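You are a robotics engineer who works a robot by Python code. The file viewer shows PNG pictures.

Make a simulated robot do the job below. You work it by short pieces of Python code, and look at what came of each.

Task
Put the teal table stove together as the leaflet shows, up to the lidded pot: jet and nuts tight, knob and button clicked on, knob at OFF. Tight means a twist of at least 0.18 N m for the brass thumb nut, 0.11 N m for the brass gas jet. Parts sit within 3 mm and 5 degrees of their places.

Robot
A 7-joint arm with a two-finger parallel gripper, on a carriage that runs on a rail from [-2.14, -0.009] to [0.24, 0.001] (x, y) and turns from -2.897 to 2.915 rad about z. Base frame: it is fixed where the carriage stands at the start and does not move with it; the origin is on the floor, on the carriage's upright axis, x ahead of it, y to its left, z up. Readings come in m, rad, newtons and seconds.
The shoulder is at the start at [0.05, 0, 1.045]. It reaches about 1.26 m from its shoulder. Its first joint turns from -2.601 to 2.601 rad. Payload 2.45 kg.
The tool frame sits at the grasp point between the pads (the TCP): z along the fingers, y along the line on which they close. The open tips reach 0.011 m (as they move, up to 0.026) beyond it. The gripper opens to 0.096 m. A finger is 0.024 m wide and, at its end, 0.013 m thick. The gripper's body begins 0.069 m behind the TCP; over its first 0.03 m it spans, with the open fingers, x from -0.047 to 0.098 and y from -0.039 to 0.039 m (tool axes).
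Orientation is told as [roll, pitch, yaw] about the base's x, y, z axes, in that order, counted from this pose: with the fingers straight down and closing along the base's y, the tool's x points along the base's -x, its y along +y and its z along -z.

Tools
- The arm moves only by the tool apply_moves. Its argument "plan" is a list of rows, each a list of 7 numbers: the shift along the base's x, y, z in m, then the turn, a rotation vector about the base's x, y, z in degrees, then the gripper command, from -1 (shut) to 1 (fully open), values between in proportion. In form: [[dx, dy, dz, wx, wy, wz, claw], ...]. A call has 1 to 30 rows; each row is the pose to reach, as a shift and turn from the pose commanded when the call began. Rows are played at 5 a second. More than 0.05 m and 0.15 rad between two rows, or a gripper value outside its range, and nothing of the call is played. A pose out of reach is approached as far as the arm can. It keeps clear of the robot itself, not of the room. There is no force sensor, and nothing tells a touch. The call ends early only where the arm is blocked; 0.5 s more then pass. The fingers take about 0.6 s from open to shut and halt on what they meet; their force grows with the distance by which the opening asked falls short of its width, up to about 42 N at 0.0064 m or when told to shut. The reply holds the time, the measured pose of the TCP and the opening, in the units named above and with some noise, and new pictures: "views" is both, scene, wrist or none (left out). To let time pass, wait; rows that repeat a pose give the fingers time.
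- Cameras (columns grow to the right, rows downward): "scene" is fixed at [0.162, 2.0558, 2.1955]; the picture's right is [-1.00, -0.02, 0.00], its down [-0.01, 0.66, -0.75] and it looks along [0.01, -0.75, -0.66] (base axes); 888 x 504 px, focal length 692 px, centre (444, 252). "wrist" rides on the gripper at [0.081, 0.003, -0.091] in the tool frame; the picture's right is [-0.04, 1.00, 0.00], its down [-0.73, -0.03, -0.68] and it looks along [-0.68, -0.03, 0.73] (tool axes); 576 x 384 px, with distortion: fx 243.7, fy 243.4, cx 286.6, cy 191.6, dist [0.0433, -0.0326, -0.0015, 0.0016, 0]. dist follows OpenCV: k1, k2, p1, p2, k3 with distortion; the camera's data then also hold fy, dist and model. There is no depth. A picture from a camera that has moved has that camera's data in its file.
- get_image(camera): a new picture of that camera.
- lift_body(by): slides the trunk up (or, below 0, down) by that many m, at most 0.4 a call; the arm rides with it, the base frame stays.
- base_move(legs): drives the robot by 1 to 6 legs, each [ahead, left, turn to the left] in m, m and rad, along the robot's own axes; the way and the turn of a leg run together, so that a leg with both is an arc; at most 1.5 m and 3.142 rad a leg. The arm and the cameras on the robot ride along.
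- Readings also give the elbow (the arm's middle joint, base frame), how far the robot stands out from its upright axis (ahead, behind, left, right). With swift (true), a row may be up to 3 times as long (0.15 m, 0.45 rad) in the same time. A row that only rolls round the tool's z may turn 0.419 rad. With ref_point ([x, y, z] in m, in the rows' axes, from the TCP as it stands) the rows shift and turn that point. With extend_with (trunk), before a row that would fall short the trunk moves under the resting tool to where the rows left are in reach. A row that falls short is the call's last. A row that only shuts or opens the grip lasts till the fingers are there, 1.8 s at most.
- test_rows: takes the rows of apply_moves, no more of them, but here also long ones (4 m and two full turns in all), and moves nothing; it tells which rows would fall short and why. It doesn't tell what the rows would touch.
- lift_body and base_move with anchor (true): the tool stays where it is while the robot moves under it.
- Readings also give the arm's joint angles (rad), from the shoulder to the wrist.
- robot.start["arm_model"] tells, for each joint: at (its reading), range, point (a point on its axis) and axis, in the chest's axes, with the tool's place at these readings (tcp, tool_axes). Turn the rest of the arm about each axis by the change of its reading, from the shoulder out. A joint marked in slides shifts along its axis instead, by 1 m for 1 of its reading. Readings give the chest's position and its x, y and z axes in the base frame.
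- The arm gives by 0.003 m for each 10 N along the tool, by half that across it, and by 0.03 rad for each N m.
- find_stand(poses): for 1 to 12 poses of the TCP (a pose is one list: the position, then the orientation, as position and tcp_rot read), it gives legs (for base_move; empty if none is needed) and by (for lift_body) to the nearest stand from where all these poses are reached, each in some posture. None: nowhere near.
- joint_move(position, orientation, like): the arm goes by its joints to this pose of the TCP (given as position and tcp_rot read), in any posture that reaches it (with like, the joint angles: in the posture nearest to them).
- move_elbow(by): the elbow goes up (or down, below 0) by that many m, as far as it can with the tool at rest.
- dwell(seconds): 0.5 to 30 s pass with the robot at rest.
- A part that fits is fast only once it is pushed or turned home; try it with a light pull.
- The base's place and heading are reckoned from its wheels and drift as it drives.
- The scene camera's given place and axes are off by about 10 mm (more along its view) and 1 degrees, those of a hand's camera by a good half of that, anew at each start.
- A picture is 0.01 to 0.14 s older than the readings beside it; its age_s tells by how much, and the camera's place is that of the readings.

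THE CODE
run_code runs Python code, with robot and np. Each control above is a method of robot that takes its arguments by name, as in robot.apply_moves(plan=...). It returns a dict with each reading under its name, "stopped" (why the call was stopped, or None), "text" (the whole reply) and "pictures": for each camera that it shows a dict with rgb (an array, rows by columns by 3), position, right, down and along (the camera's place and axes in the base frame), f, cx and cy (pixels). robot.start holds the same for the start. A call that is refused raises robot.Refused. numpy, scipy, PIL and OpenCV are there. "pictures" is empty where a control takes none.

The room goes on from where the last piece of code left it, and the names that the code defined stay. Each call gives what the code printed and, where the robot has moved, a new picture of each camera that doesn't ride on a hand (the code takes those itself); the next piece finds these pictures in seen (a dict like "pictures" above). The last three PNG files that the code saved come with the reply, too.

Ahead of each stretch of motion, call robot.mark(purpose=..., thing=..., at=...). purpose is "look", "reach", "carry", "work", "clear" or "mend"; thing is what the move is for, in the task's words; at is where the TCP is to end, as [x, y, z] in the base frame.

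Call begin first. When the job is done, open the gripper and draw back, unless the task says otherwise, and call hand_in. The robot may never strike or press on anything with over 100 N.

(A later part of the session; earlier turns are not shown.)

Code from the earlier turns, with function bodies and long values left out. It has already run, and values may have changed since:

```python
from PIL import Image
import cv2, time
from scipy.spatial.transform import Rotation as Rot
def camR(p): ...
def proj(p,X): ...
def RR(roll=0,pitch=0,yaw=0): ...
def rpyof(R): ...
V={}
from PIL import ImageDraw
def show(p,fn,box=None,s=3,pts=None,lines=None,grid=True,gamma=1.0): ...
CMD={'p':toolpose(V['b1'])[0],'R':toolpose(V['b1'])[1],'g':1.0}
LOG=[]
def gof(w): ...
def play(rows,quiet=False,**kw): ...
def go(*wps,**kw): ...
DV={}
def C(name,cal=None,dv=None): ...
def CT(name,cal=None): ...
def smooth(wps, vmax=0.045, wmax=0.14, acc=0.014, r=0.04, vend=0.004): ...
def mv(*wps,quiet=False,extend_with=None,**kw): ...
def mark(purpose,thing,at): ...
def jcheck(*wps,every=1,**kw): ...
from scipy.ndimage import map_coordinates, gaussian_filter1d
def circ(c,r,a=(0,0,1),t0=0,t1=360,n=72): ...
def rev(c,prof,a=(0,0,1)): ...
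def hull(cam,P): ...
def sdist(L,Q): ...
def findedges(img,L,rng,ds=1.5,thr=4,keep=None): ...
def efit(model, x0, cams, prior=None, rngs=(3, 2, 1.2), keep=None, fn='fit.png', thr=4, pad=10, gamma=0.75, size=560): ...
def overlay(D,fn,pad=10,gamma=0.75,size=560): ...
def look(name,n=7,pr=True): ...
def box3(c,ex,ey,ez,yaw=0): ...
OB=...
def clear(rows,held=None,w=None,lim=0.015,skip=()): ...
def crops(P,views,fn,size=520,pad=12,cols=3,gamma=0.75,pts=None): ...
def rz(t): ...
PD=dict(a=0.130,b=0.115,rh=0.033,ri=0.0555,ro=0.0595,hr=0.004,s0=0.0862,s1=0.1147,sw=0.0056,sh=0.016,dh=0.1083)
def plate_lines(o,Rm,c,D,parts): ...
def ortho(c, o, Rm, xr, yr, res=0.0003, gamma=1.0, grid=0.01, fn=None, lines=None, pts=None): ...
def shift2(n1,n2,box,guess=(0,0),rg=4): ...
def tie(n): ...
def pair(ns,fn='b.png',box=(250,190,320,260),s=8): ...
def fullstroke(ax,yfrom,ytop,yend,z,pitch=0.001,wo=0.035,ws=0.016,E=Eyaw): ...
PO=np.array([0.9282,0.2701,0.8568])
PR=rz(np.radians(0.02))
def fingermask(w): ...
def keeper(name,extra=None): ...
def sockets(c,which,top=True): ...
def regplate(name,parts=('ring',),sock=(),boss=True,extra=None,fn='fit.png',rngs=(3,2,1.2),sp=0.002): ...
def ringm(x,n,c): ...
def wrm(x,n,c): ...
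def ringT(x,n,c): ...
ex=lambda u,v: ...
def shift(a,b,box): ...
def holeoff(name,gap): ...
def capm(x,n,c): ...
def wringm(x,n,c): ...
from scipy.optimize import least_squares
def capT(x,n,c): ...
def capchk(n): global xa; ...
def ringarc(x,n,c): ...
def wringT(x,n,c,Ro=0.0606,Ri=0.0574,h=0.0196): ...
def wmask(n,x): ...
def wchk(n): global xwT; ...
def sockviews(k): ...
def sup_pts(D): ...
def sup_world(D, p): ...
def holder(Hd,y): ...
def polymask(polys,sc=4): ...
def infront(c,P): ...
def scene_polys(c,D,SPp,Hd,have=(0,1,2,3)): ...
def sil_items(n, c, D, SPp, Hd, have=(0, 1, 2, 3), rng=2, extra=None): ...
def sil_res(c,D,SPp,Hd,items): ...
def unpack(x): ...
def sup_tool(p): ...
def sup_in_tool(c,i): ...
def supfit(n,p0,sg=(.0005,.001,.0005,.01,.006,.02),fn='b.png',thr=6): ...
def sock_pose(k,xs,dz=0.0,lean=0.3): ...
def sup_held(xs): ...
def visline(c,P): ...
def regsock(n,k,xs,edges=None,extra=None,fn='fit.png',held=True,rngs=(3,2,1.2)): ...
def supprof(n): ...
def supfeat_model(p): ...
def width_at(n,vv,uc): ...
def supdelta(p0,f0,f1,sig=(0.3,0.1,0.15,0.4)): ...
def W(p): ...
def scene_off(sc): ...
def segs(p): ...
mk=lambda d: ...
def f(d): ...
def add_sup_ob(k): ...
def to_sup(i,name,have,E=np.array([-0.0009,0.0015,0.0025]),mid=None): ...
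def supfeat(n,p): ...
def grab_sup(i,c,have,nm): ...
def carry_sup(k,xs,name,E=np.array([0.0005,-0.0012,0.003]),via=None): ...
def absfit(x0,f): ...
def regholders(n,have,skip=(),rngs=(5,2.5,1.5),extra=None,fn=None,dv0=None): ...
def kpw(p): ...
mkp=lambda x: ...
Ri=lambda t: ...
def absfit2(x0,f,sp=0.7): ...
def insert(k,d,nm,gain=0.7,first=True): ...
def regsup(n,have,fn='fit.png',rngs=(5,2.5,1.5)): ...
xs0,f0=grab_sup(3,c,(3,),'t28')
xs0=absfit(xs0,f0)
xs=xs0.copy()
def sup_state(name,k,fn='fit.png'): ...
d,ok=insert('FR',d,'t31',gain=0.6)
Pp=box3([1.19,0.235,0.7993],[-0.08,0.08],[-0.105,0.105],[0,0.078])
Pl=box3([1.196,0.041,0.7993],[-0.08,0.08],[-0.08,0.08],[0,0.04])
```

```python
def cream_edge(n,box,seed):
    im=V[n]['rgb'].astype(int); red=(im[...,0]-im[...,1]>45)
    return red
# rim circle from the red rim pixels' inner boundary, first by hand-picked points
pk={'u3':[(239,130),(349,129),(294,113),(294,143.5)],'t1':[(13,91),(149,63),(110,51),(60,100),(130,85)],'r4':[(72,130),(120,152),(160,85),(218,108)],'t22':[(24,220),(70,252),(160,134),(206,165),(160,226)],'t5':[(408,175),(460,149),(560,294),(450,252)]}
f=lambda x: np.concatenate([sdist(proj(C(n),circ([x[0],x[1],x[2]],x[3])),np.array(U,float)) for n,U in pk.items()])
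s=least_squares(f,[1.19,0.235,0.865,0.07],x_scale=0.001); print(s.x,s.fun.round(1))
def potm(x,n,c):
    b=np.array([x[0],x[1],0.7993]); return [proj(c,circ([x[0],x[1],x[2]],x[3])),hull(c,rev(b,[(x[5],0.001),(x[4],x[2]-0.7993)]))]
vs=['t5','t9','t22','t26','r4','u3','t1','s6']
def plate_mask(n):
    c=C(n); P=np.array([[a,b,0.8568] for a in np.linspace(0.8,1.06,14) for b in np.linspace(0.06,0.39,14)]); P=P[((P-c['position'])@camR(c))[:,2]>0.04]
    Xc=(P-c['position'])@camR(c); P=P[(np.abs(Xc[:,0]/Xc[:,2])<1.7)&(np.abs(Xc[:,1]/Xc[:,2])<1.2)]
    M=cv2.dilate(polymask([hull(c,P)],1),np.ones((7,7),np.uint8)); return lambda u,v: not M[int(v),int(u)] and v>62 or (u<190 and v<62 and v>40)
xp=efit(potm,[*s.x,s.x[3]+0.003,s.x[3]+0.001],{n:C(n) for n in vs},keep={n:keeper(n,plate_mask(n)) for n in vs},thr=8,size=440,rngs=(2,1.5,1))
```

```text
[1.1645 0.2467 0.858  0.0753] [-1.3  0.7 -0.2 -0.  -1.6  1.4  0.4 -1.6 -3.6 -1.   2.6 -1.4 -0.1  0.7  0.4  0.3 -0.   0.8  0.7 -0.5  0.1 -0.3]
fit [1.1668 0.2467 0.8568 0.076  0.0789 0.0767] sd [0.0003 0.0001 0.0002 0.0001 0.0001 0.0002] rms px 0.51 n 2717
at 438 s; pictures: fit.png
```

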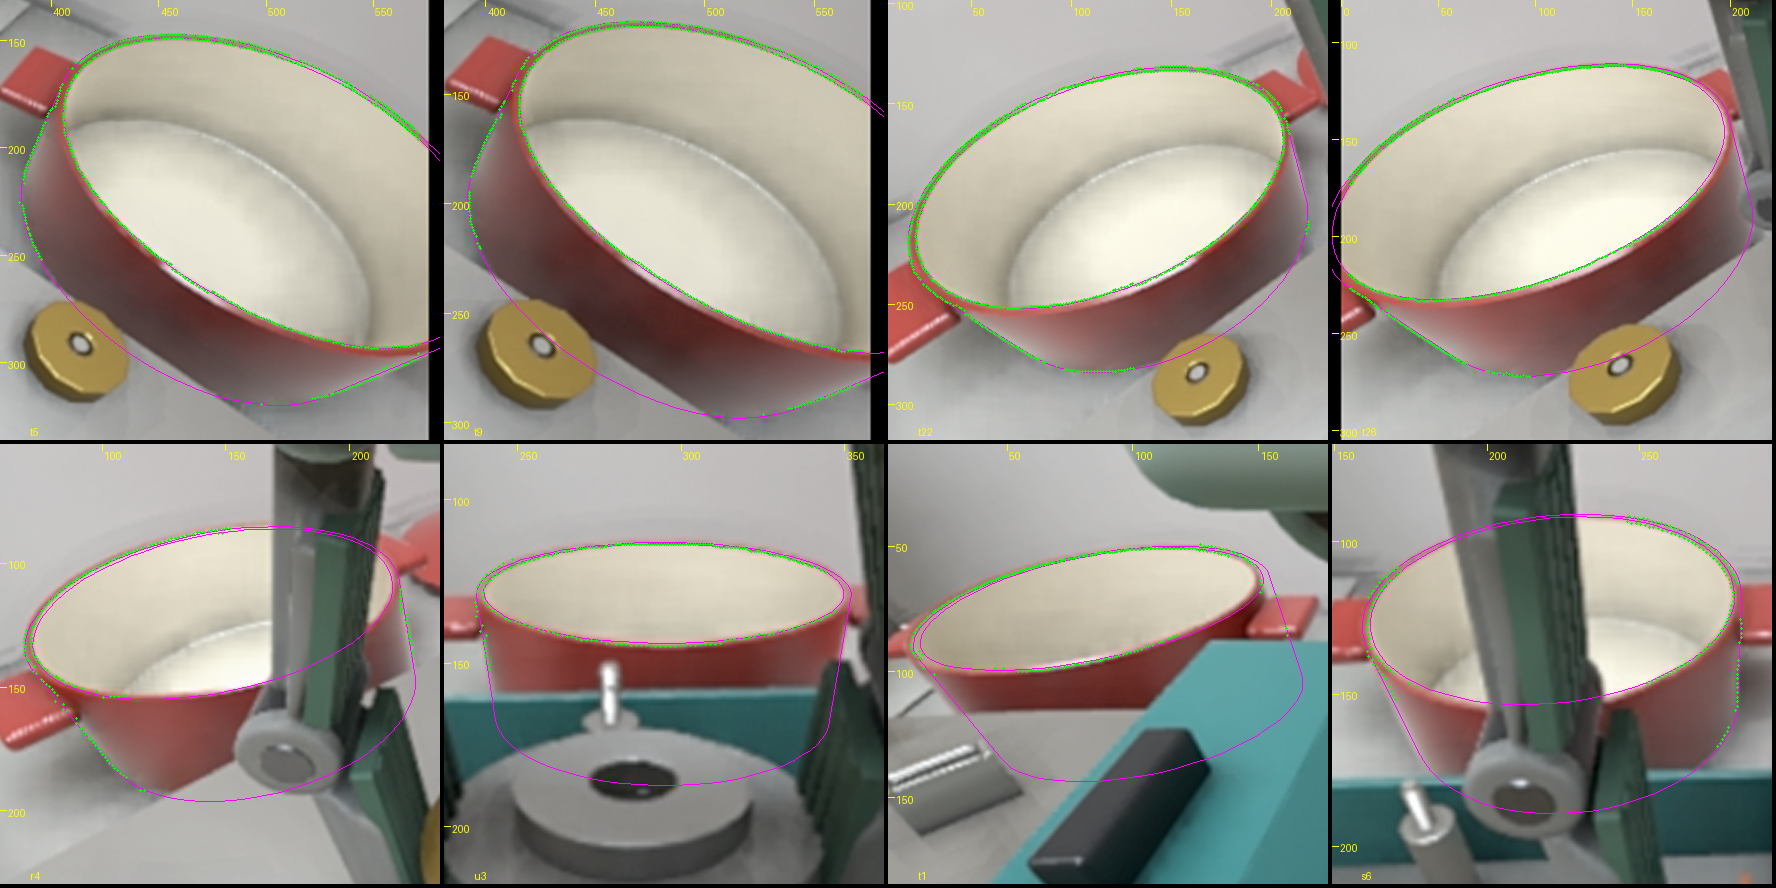

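```python
ims=[]
for n in ['t5','t22','r4','s6','w4','t9']:
    I=ortho(C(n),np.array([1.1668,0.2467,0.851]),np.eye(3),(-0.05,0.05),(-0.115,0.115),res=0.0003,gamma=0.8,lines=[circ([0,0,0],0.079)[:,:2]]); ImageDraw.Draw(I).text((370,300),n,fill=(255,0,255)); ims.append(I)
W_,H_i=ims[0].size; I=Image.new('RGB',(2*W_+4,3*H_i+8))
for k,a in enumerate(ims): I.paste(a,((k%2)*(W_+4),(k//2)*(H_i+4)))
I.save('a.png')
def lidm(x,n,c):
    b=np.array([x[0],x[1],0.7993]); r=np.linspace(0,1,8)
    return [hull(c,rev(b,[(x[2],x[3])]+[(max(x[2]*q,1e-4),x[3]+x[4]*(1-q*q)) for q in r])),hull(c,rev(b,[(x[5],x[6]),(x[5],x[7]-0.001),(x[5]-0.001,x[7])]))]
vs=['w1','w3','t1','c7','v1','r1','t22','w4']
def redmask(n):
    return lambda u,v:True
xl=efit(lidm,[1.196,0.0413,0.078,0.006,0.012,0.013,0.03,0.0393],{n:C(n) for n in vs},keep={n:keeper(n) for n in vs if 'r' in V[n]},thr=12,size=440,rngs=(4,2,1.2),prior=[.005]*8)
```

```text
fit [1.1944 0.0411 0.0785 0.0092 0.012  0.0143 0.0324 0.0419] sd [0.0003 0.0002 0.0001 0.0001 0.005  0.0002 0.0003 0.0003] rms px 0.41 n 1318
at 438 s; pictures: a.png, fit.png
```

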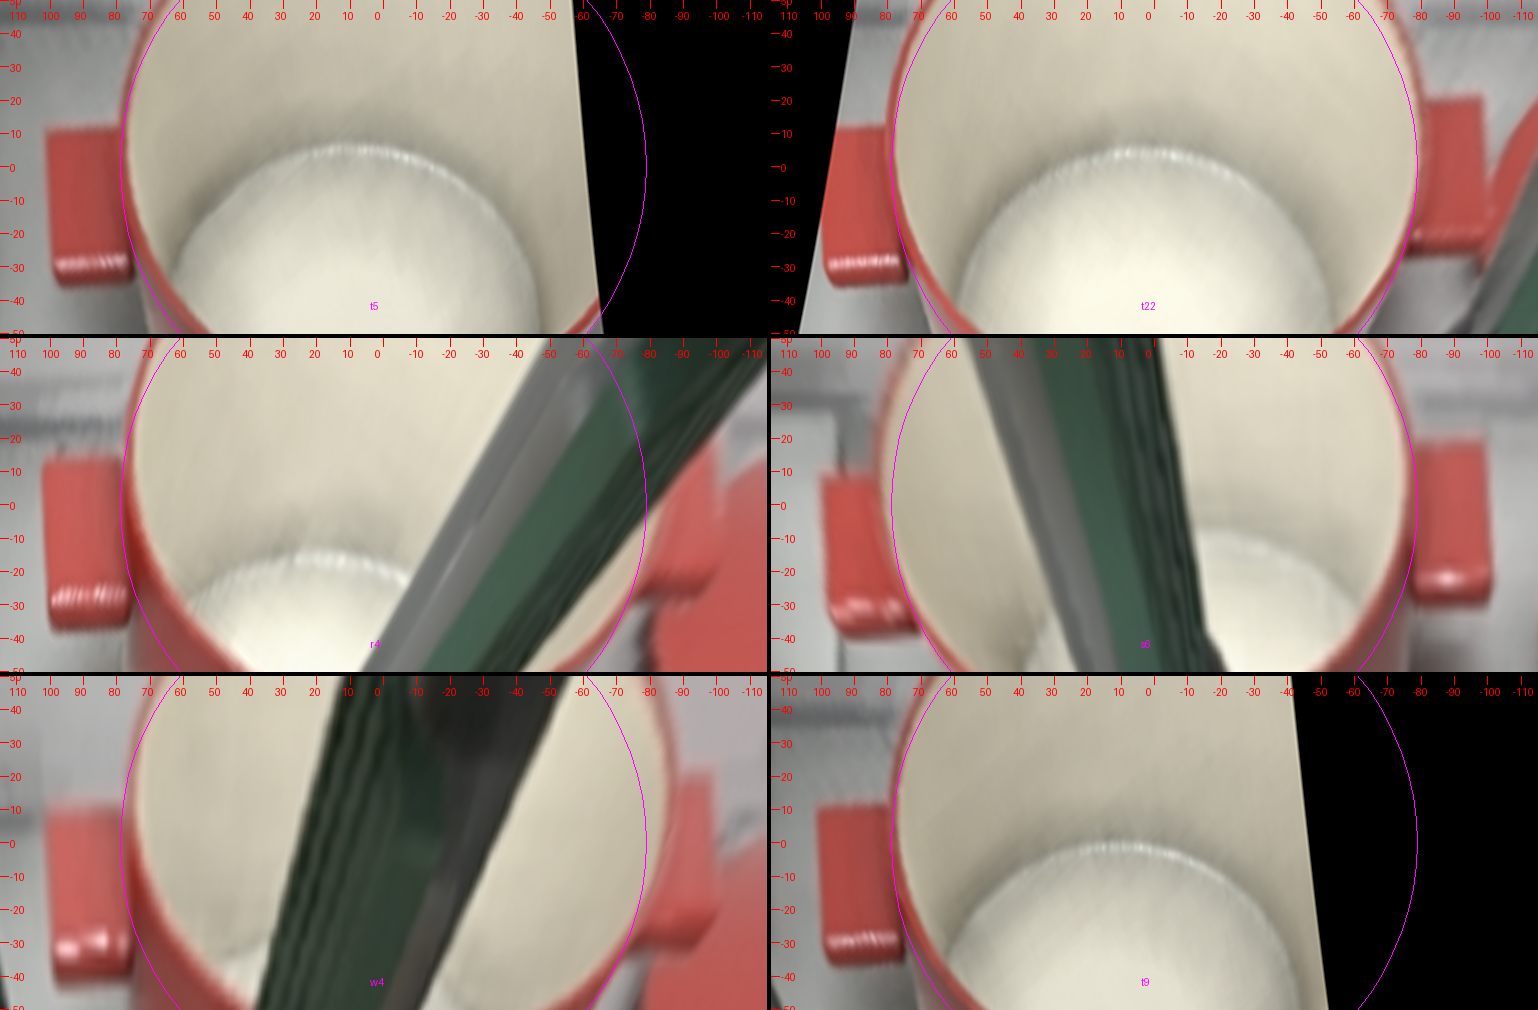

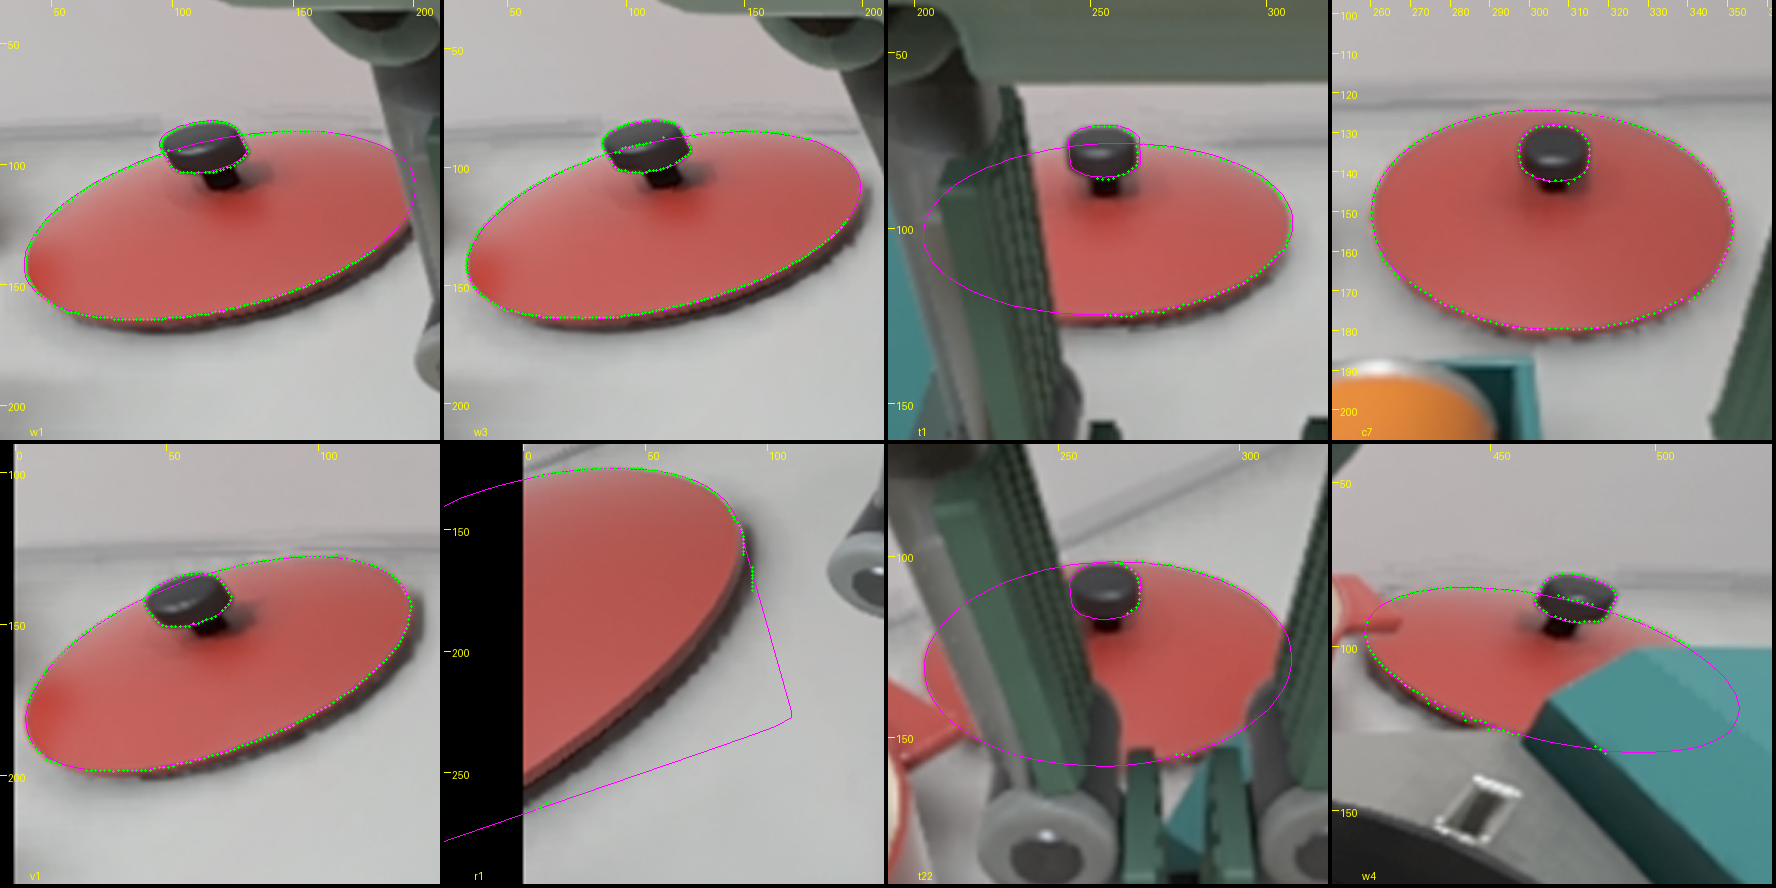

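```python
OB['pot']=('c',1.1668,0.2467,0.079,0.857); OB['lid']=('c',1.1944,0.0411,0.079,0.815); OB['lidk']=('c',1.1944,0.0411,0.0145,0.8415)
Rp=RR(0,0,-45); pc=np.array([1.1668,0.2467,0.857])
pg=pc-Rp[:,1]*0.077+[0,0,-0.004]; print(pg)
E=np.array([-0.001,-0.0015,0.002]); tgt=pg+[0,0,0.045]-E
wps=[dict(p=CMD['p']+[0,0,0.05],r=0.015),dict(p=[1.06,0.195,0.957],R=RR(0,0,-55),g=gof(0.026),r=0.05),dict(p=tgt+[-0.003,0,0.03],R=Rp,r=0.025),dict(p=tgt)]
rows=smooth(wps,acc=0.012); clear(rows,lim=0.02); jcheck(*wps)
mark('reach','pot',pg)
play(rows); look('o1')
c=C('o1'); show(V['o1'],'a.png',None,2,lines=potm(xp,'o1',c)[:1])
```

```text
[1.1124 0.1923 0.853 ]
clearance mm (row of 16): {'sockFR': (14.4, 0), 'SFR1': (14.9, 0), 'SFR2': (4.1, 0), 'SFR3': (3.3, 0), 'SFR4': (3.2, 0), 'pot': (15.7, 15)}
16 rows; min [-0.32  1.58  0.09  0.09  0.   -1.65  1.  ] max [-0.22  1.67  0.21  0.21  0.01 -1.58  2.68] end [-0.22  1.58  0.21  0.21  0.   -1.58  1.  ] OK max step [0.01 0.04 0.02 0.02 0.   0.05 0.14]
t 441.5 cmd [1.1134 0.1938 0.896 ] [  0.   0. -45.] read [1.1123, 0.19, 0.898] [  0.06   0.11 -44.86] w 0.0255 q [-0.213, 1.585, 0.213, 0.213, 0.0, -1.585, 0.997]
o1 pose [1.1124 0.1917 0.8992] [ -0.01   0.03 -44.84] err mm [-1.  -2.   3.2] deg [0.01 0.03 0.16] spread [2.5 1.1 3.5]
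at 441 s; pictures: scene, a.png
```

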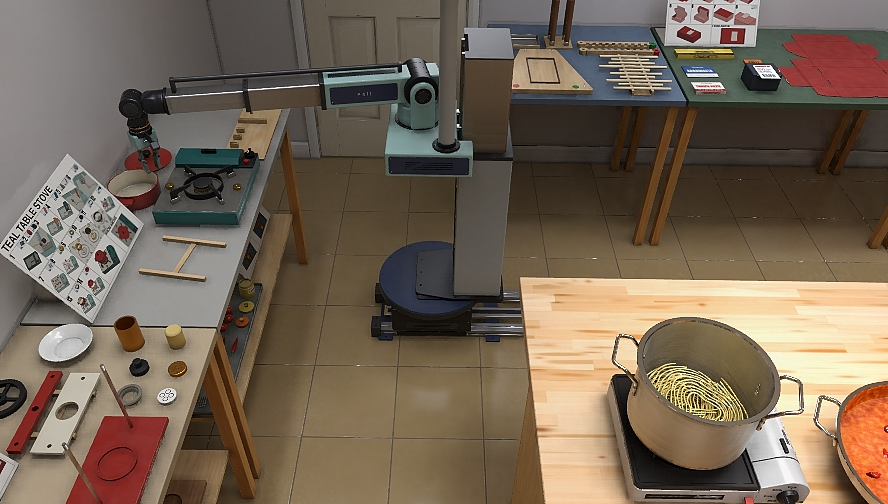

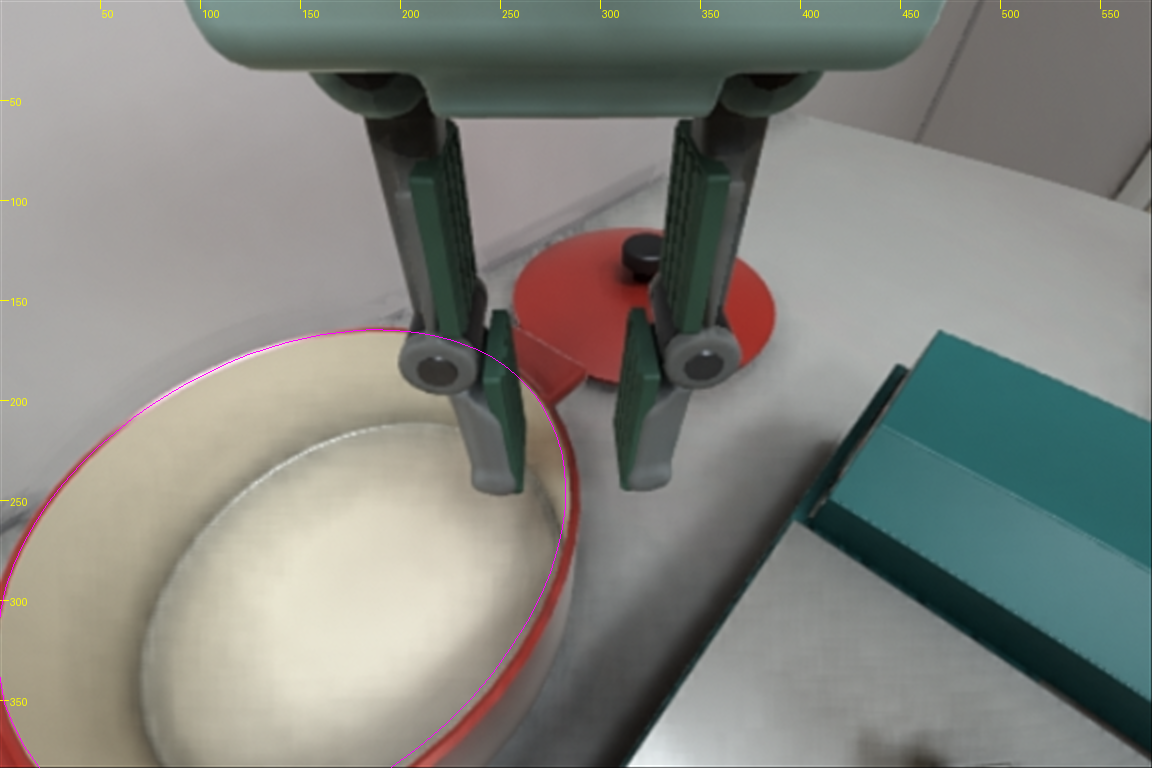

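```python
def potm2(x,n,c):
    o=np.array([x[0],x[1],0]) ; 
    if n=='o1': c=C(n,dv=np.r_[0,0,0,x[7:10]])
    return [proj(c,circ(o+[0,0,x[2]],x[3])),proj(c,circ(o+[0,0,x[2]],x[4])),proj(c,circ(o+[0,0,x[6]],x[5]))]
def potfit(vs,x0,rngs,fn='fit.png'):
    x=np.array(x0); sg=np.array([.004]*7+[.001]*3)
    for rng in rngs:
        E_={}
        for n in vs:
            c=C(n); km=keeper(n,plate_mask(n) if n!='o1' else None); L=potm2(x,n,c); im=c['rgb'].astype(float)
            red=np.clip((im[...,0]-im[...,1])/(im[...,0]+10)*255,0,255); red3=np.dstack([red]*3)
            def side(Q,Lc,sgn):
                out=[]; ctr=Lc.mean(0)
                for q in Q:
                    dd=(q-ctr)/np.linalg.norm(q-ctr); a=map_coordinates(red,[[q[1]+dd[1],q[1]-dd[1]],[q[0]+dd[0],q[0]-dd[0]]],order=1)
                    if sgn*(a[0]-a[1])>10: out.append(q)
                return np.array(out).reshape(-1,2)
            Qi=side(findedges(red3,L[0],rng,ds=3,thr=12,keep=km),L[0],1)
            E_[n]=[Qi,side(findedges(red3,L[1],rng,ds=3,thr=12,keep=km),L[1],-1),np.zeros((0,2))]
        f=lambda x:np.concatenate([sdist(L,Q)/0.5 for n in vs for L,Q in zip(potm2(x,n,C(n)),E_[n]) if len(Q)]+[3*(x-x0)/sg])
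        s=least_squares(f,x,x_scale=0.001,loss='soft_l1'); x=s.x
    print(x,0.5*np.sqrt(np.mean(s.fun**2)))
    overlay({n:(C(n),potm2(x,n,C(n))[:2],np.vstack(E_[n])) for n in vs},fn,size=590); return x
xp2=potfit(['o1','t5','t9','t22','t26','r4'],[1.166,0.2467,0.857,0.076,0.079,0.073,0.803,0,0,0],(5,3,1.5))
```

```text
[ 1.1656  0.2468  0.8576  0.0757  0.079   0.073   0.803   0.0008 -0.      0.0001] 0.56562681683789
at 441 s; pictures: fit.png
```

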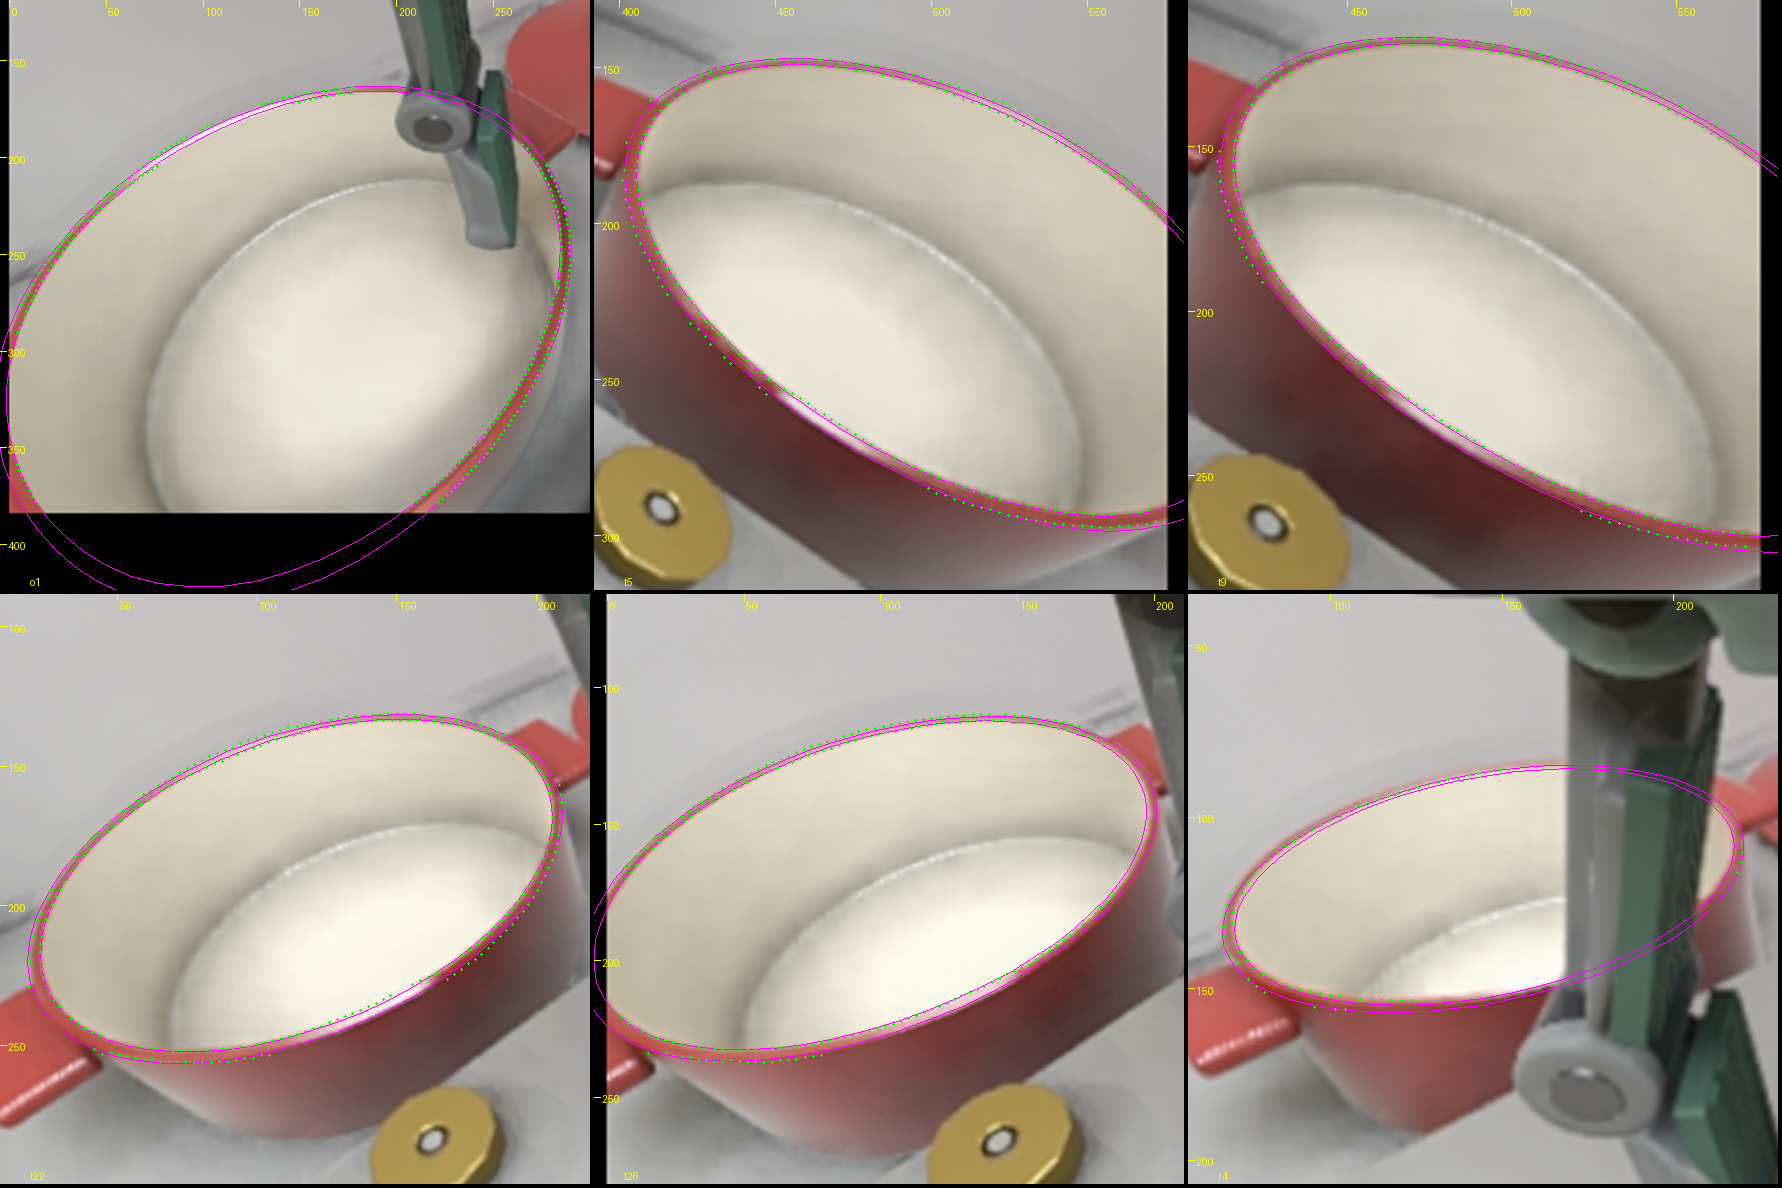

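```python
def potT_lines(x,c):
    a=np.array([np.sin(x[3]),np.sin(x[4]),-1]); a/=np.linalg.norm(a); o=np.array(x[:3])
    out=[]
    for r_ in (0.0757,0.079):
        P=circ(o,r_,a,n=120); out.append(proj(c,P))
    return out
def potT(n,x0,rngs=(5,3,1.5),fn='fit.png',sg=(.004,.004,.004,.03,.03)):
    c=CT(n); km=keeper(n); im=c['rgb'].astype(float); red=np.clip((im[...,0]-im[...,1])/(im[...,0]+10)*255,0,255); red3=np.dstack([red]*3); x=np.array(x0,float)
    def side(Q,Lc,sgn):
        out=[]; ctr=Lc.mean(0)
        for q in Q:
            dd=(q-ctr)/np.linalg.norm(q-ctr); a=map_coordinates(red,[[q[1]+dd[1],q[1]-dd[1]],[q[0]+dd[0],q[0]-dd[0]]],order=1)
            if sgn*(a[0]-a[1])>10: out.append(q)
        return np.array(out).reshape(-1,2)
    for rng in rngs:
        L=potT_lines(x,c); Q=[side(findedges(red3,L[0],rng,ds=3,thr=12,keep=km),L[0],1),side(findedges(red3,L[1],rng,ds=3,thr=12,keep=km),L[1],-1)]
        s=least_squares(lambda x:np.concatenate([sdist(L,q)/0.5 for L,q in zip(potT_lines(x,c),Q) if len(q)]+[3*(x-x0)/np.array(sg)]),x,x_scale=0.001,loss='soft_l1'); x=s.x
    print('pot rim centre in tool mm',(x[:3]*1e3).round(2),'tilt deg',np.degrees(x[3:]).round(2),'rms',(0.5*np.sqrt(np.mean(s.fun**2))).round(2),len(s.fun))
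    if fn: show(V[n],fn,None,2,lines=potT_lines(x,c),pts=None)
    return x
mv(dict(p=CMD['p']+[-0.0015,0.0005,-0.045]),vmax=0.018)
look('o2')
xpt=potT('o2',[0,0.0769,-0.004,0,0])
```

```text
t 442.8 cmd [1.1119 0.1943 0.851 ] [  0.   0. -45.] read [1.1107, 0.1904, 0.8556] [  0.06   0.   -44.86] w 0.0255 q [-0.215, 1.532, 0.211, 0.211, 0.0, -1.532, 0.998]
o2 pose [1.1099 0.1923 0.8541] [  0.    -0.03 -44.83] err mm [-1.9 -2.   3.1] deg [-0.02 -0.02  0.17] spread [2.4 1.2 1.4]
pot rim centre in tool mm [ 0.98 77.35 -4.16] tilt deg [ 0.26 -0.03] rms 0.47 322
at 443 s; pictures: scene, fit.png
```

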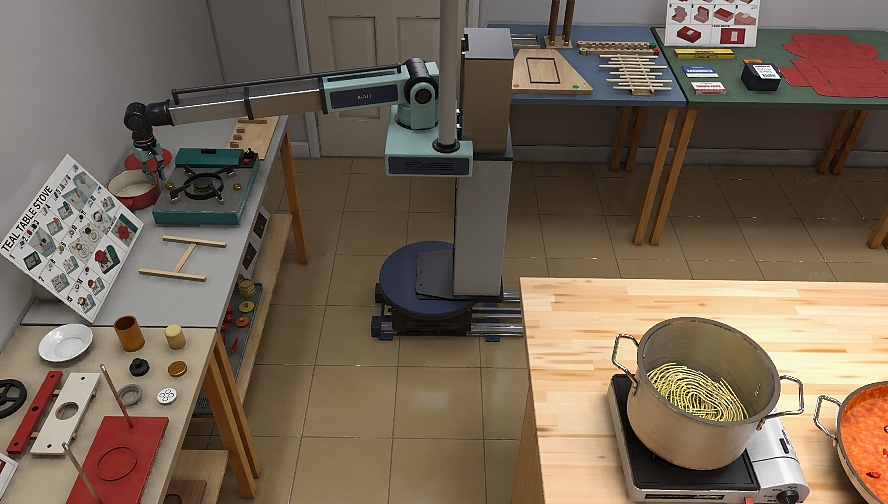

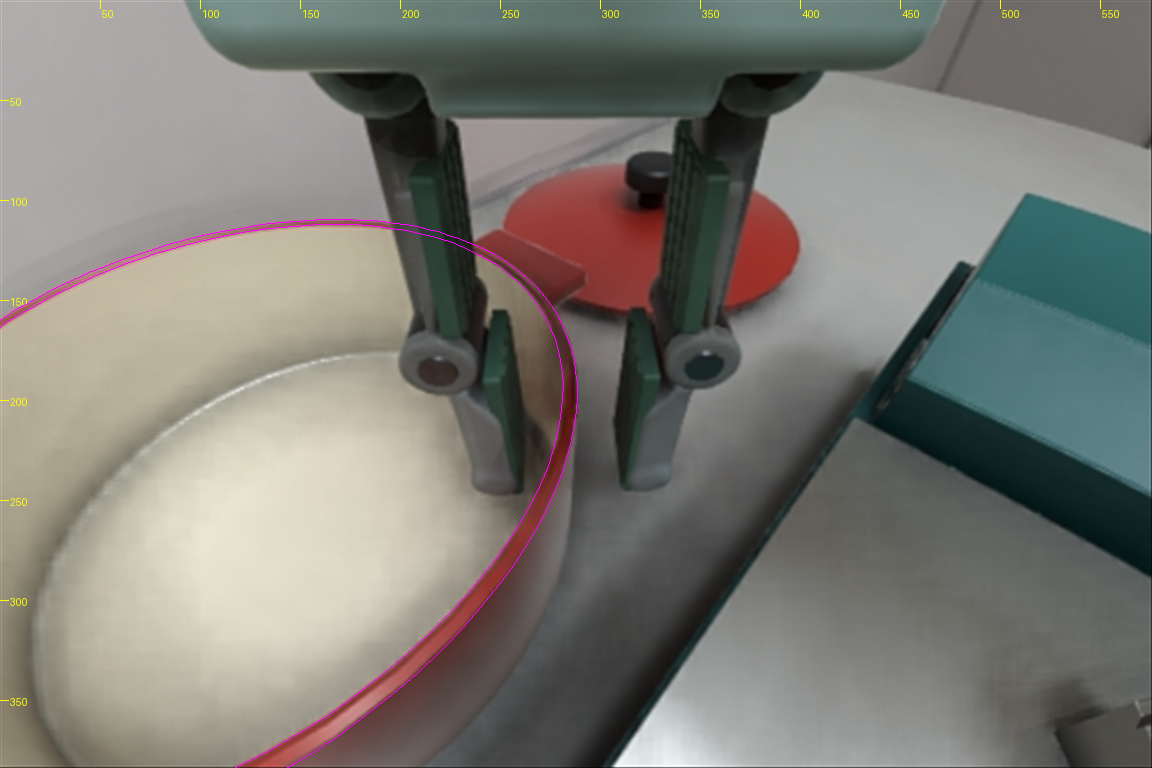

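```python
r=go(dict(g=-1))
mark('carry','pot',[0.8738,0.2157,0.955])
mv(dict(p=CMD['p']+[0,0,0.022]),vmax=0.008)
look('o3')
xpt=potT('o3',xpt,rngs=(8,5,3,1.5),sg=(.005,.005,.01,.1,.1))
```

```text
t 443.7 cmd [1.1119 0.1943 0.851 ] [  0.   0. -45.] read [1.1095, 0.1912, 0.8545] [  0.8    0.06 -44.46] w 0.0054 q [-0.213, 1.534, 0.211, 0.211, 0.009, -1.52, 0.991]
t 445.1 cmd [1.1119 0.1943 0.873 ] [  0.   0. -45.] read [1.1122, 0.1931, 0.8753] [ -0.17   0.06 -44.81] w 0.0054 q [-0.216, 1.557, 0.213, 0.213, -0.002, -1.562, 1.0]
o3 pose [1.112  0.1942 0.8752] [ -0.25   0.03 -44.8 ] err mm [ 0.1 -0.1  2.2] deg [-0.15  0.2   0.2 ] spread [0.3 1.3 1.4]
pot rim centre in tool mm [-3.73 75.89  0.58] tilt deg [-0.62  3.57] rms 0.32 251
at 445 s; pictures: scene, fit.png
```

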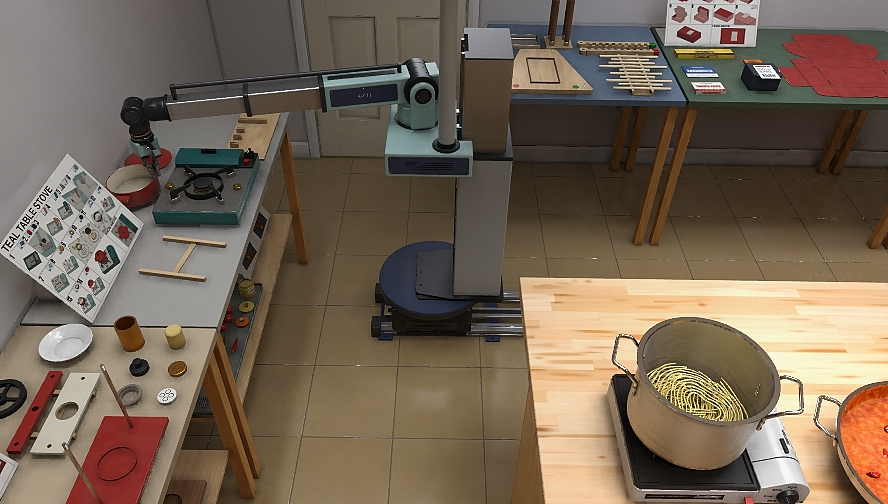

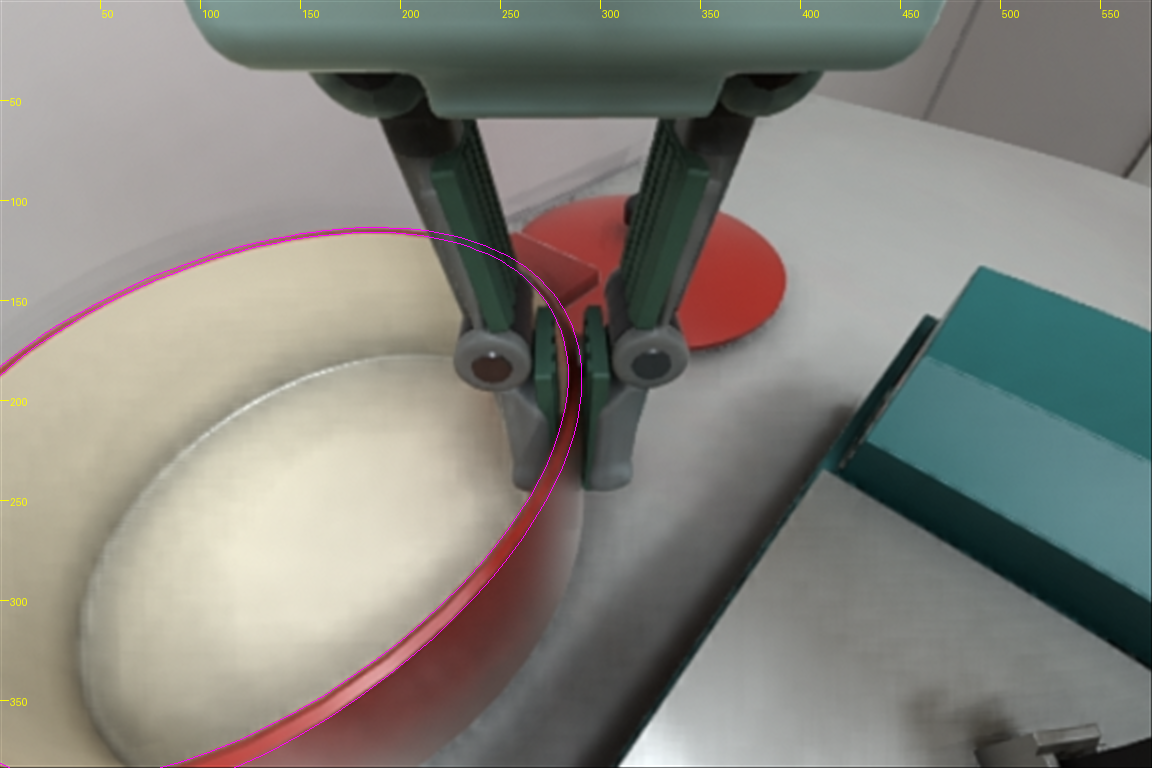

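```python
pair(['o2','o3'],'a.png',box=(230,100,310,165),s=10)
xpt2=potT('o2',[0.001,0.0773,-0.004,0,0],fn=None)
ims=[]
for n,x in (('o2',xpt2),('o3',xpt)):
    a=np.array([np.sin(x[3]),np.sin(x[4]),-1]); a/=np.linalg.norm(a)
    ex_=RR(0,0,-45).T@np.array([1.,0,0]); ex_-=a*(ex_@a); ex_/=np.linalg.norm(ex_); Rm=np.c_[ex_,np.cross(a,ex_),a]
    ims.append(ortho(CT(n),x[:3]-a*0.008,Rm,(-0.035,0.035),(-0.11,-0.06),res=0.0001,gamma=0.6,grid=0.005))
I=Image.new('RGB',(2*ims[0].width+4,ims[0].height)); I.paste(ims[0],(0,0)); I.paste(ims[1],(ims[0].width+4,0)); I.save('b.png')
```

```text
pot rim centre in tool mm [ 0.99 77.35 -4.17] tilt deg [ 0.26 -0.03] rms 0.47 322
at 445 s; pictures: a.png, b.png
```

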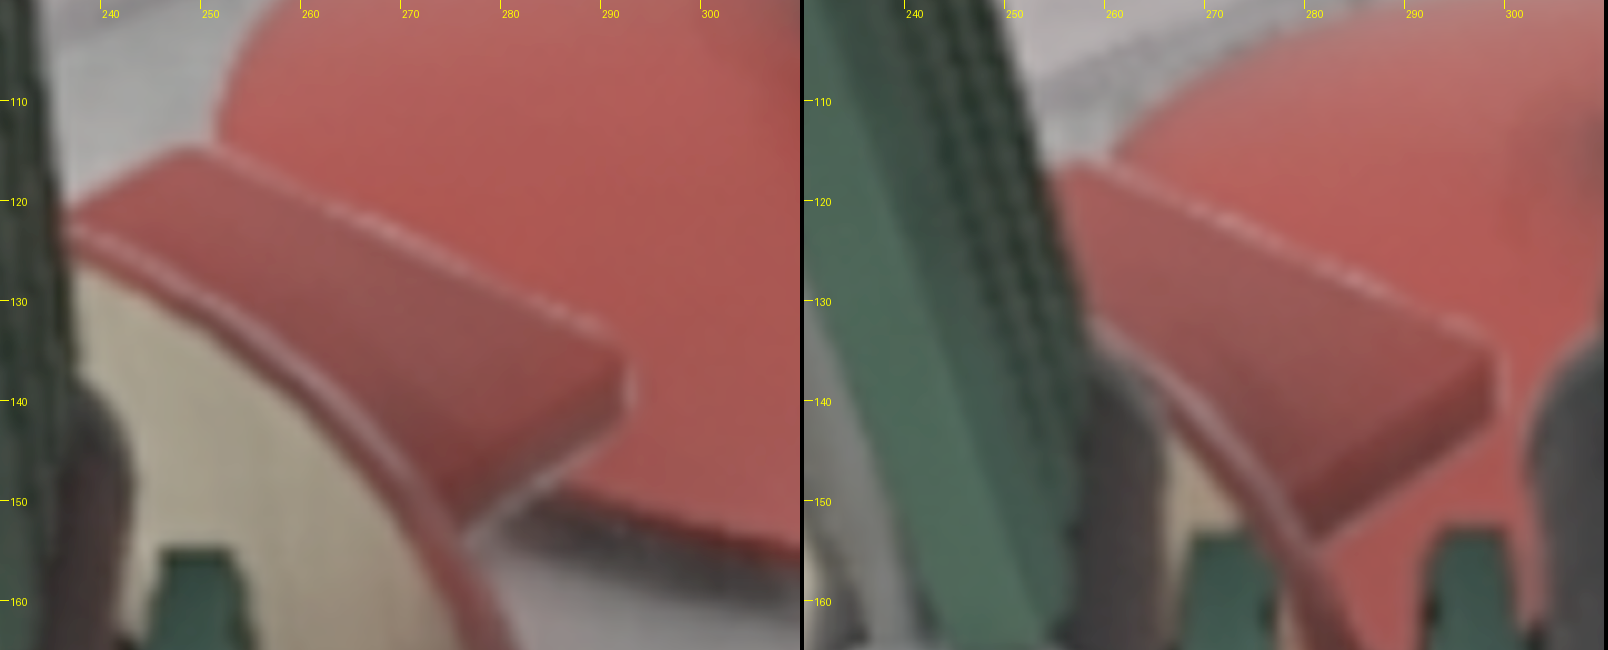

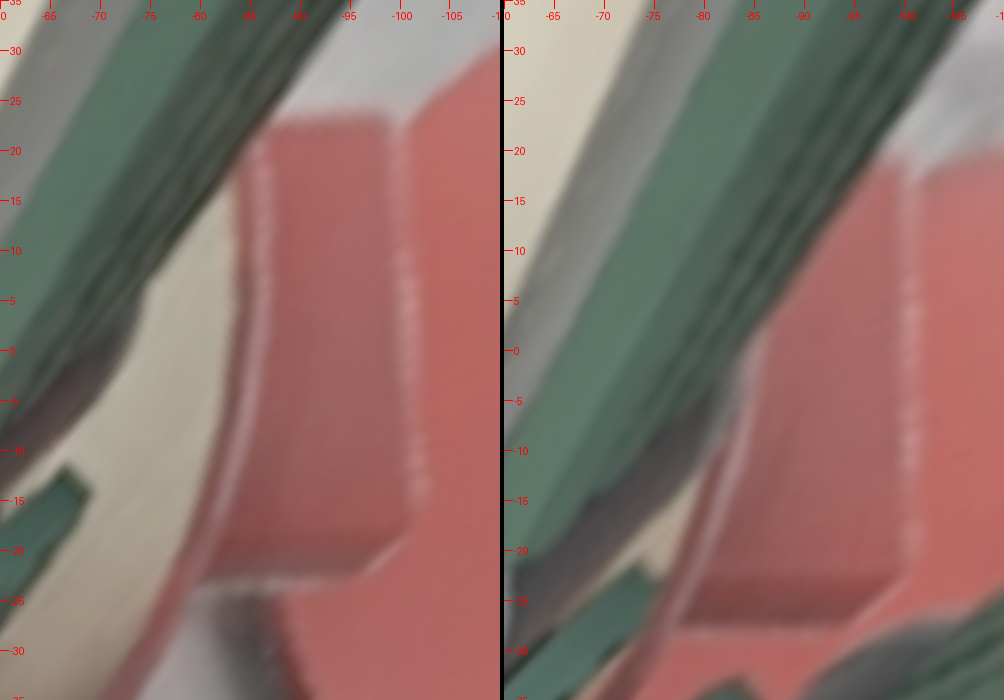

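```python
def pot_axis(x): a=np.array([np.sin(x[3]),np.sin(x[4]),-1]); return a/np.linalg.norm(a)
def pot_pose(x,bottom,R):
    a=R@pot_axis(x); rv=np.cross(a,[0,0,1]); Rt=Rot.from_rotvec(rv/np.linalg.norm(rv)*np.arcsin(np.linalg.norm(rv))).as_matrix()@R
    return np.array(bottom)-Rt@(x[:3]-pot_axis(x)*0.0583),Rt
OB.pop('pot',None)
pb=np.array([0.9282,0.2701,0.9000])
p,Rt=pot_pose(xpt,pb+[0,0,0.009],CMD['R']); print(p,np.degrees(rpyof(Rt)))
E=np.array([0.0005,-0.0015,0.0025]); tgt=p-E
a=pot_axis(xpt); held=np.vstack([rev(xpt[:3]-a*0.0583,[(0.077,0),(0.05,0),(0.02,0),(0.079,0.0583)],a),rev(xpt[:3]-a*0.015,[(0.103,0)],a)])
p0=CMD['p']
wps=[dict(p=[p0[0]+0.001,p0[1],tgt[2]+0.014],R=Rt,r=0.035),dict(p=tgt+[0,0,0.014],r=0.014),dict(p=tgt)]
rows=smooth(wps,vmax=0.03,acc=0.007); clear(rows,held=held,w=0.005,lim=0.02); jcheck(*wps)
```

```text
[0.872  0.2191 0.9631] [  3.5619  -0.6177 -45.0192]
clearance mm (row of 15): {'held:table': (18.1, 0), 'held:wallR': (18.0, 0), 'held:plate': (15.0, 0), 'held:rnut': (18.5, 0), 'held:SRL0': (7.8, 14), 'held:SRL1': (8.7, 14), 'held:SRL2': (7.8, 14), 'held:SRL3': (10.3, 14), 'held:SFL0': (7.8, 14), 'held:SFL1': (8.6, 14), 'held:SFL2': (7.8, 14), 'held:SFL3': (10.3, 14), 'held:SRR0': (7.8, 14), 'held:SRR1': (8.2, 14), 'held:SRR2': (7.8, 14), 'held:SRR3': (9.5, 14), 'held:SFR0': (7.8, 14), 'held:SFR1': (8.1, 14), 'held:SFR2': (7.8, 14), 'held:SFR3': (9.4, 14)}
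11 rows; min [-0.33  1.58  0.1   0.1   0.   -1.64  1.  ] max [-0.21  1.7   0.21  0.21  0.02 -1.57  1.12] end [-0.33  1.68  0.1   0.1   0.02 -1.62  1.12] OK max step [0.02 0.04 0.02 0.02 0.01 0.02 0.02]
at 445 s; pictures: none, as the robot has not moved
```

```python
play(rows); look('o4')
xpt=potT('o4',xpt,rngs=(5,3,1.5),sg=(.005,.005,.01,.05,.05),fn=None)
c=C('o4'); Ls=plate_lines(PO,PR,c,PD,('front','right'))+sockets(c,('FR',))+[proj(c,circ(PO+[0,0,0.0198],0.0606))]
show(V['o4'],'a.png',None,2,lines=Ls+potT_lines(xpt,CT('o4')))
```

```text
t 448.5 cmd [0.8715 0.2206 0.9606] [  3.56  -0.62 -45.02] read [0.8724, 0.2165, 0.9632] [  3.44  -0.52 -44.92] w 0.0054 q [-0.323, 1.688, 0.096, 0.096, 0.019, -1.632, 1.11]
o4 pose [0.8723 0.2177 0.9637] [  3.39  -0.5  -44.89] err mm [ 0.8 -3.   3.1] deg [-0.04  0.21  0.12] spread [1.3 1.3 2.3]
pot rim centre in tool mm [-3.45 75.74  0.24] tilt deg [-0.78  3.72] rms 0.56 231
at 448 s; pictures: scene, a.png
```

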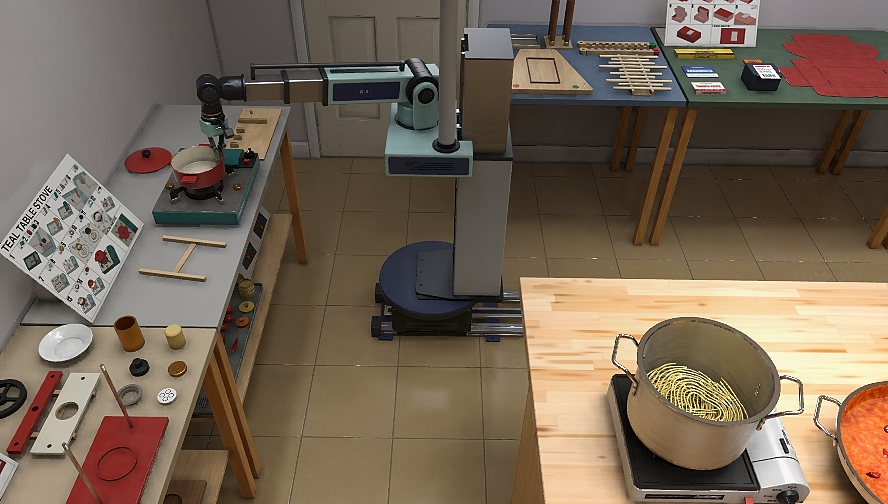

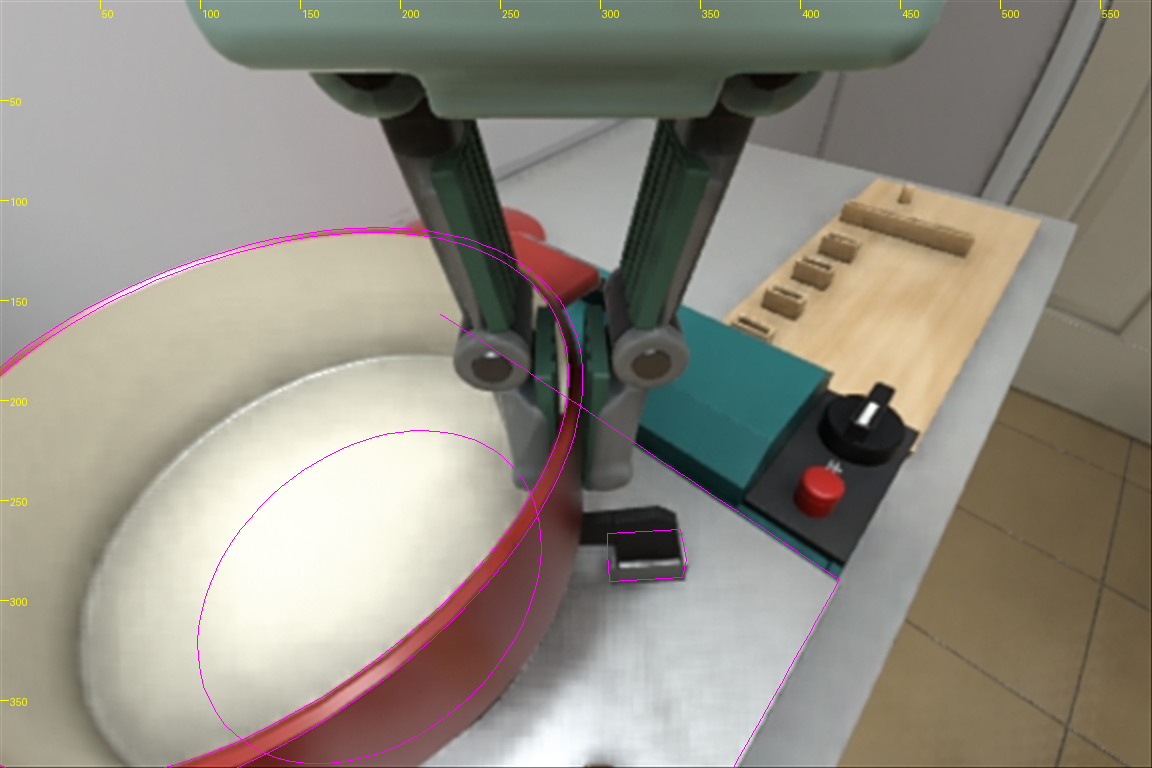

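```python
def potchk(n,x=None,fn='fit.png'):
    T=lambda P: np.atleast_2d(P)@PR.T+PO; a,b=PD['a'],PD['b']
    L3=[T(np.c_[np.linspace((-a,-b),(-a,0.0),30),np.zeros(30)]),T(np.c_[np.linspace((-a,-b),(-0.03,-b),30),np.zeros(30)])]
    c0=C(n,dv=np.zeros(6)); L3=[P[visline(c0,P)] for P in L3]
    vtop=proj(c0,PO+PR@rz(np.radians(225))@[0.1,0,0.016])[0,1]+6
    def m(xx,nn,c):
        cc=C(n,dv=xx); return [proj(cc,P) for P in L3]+sockets(cc,('FR',))
    us=proj(c0,PO+PR@rz(np.radians(225))@[0.1,0,0.016])[0]
    kp=keeper(n,lambda u,v: u>296 and not(abs(u-us[0])<26 and us[1]-25<v<vtop))
    DV[n]=efit(m,np.zeros(6),{n:c0},prior=[.0008]*3+[.002,.002,.001],keep={n:kp},fn=fn,size=800,thr=4,rngs=(3,2,1.2)); c=C(n)
    x=xpt if x is None else x; ax=c['tR']@pot_axis(x); bt=c['tp']+c['tR']@(x[:3]-pot_axis(x)*0.0583); rim=c['tp']+c['tR']@x[:3]
    print('err',((c['tp']-V[n]['cmd']['p'])*1e3).round(1),'bottom - place',((bt-pb)*1e3).round(2),'rim',((rim-pb)*1e3).round(2),'tilt',np.degrees(ax[:2]).round(2)); return bt-pb
d=potchk('o4')
```

```text
fit [-0.      0.     -0.      0.0006 -0.0003  0.0014] sd [0.0008 0.0008 0.0008 0.0001 0.0006 0.001 ] rms px 0.24 n 191
err [ 1.4 -3.2  4.4] bottom - place [ 0.04 -1.57 11.02] rim [ 0.48 -1.54 69.32] tilt [0.43 0.03]
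at 448 s; pictures: fit.png
```

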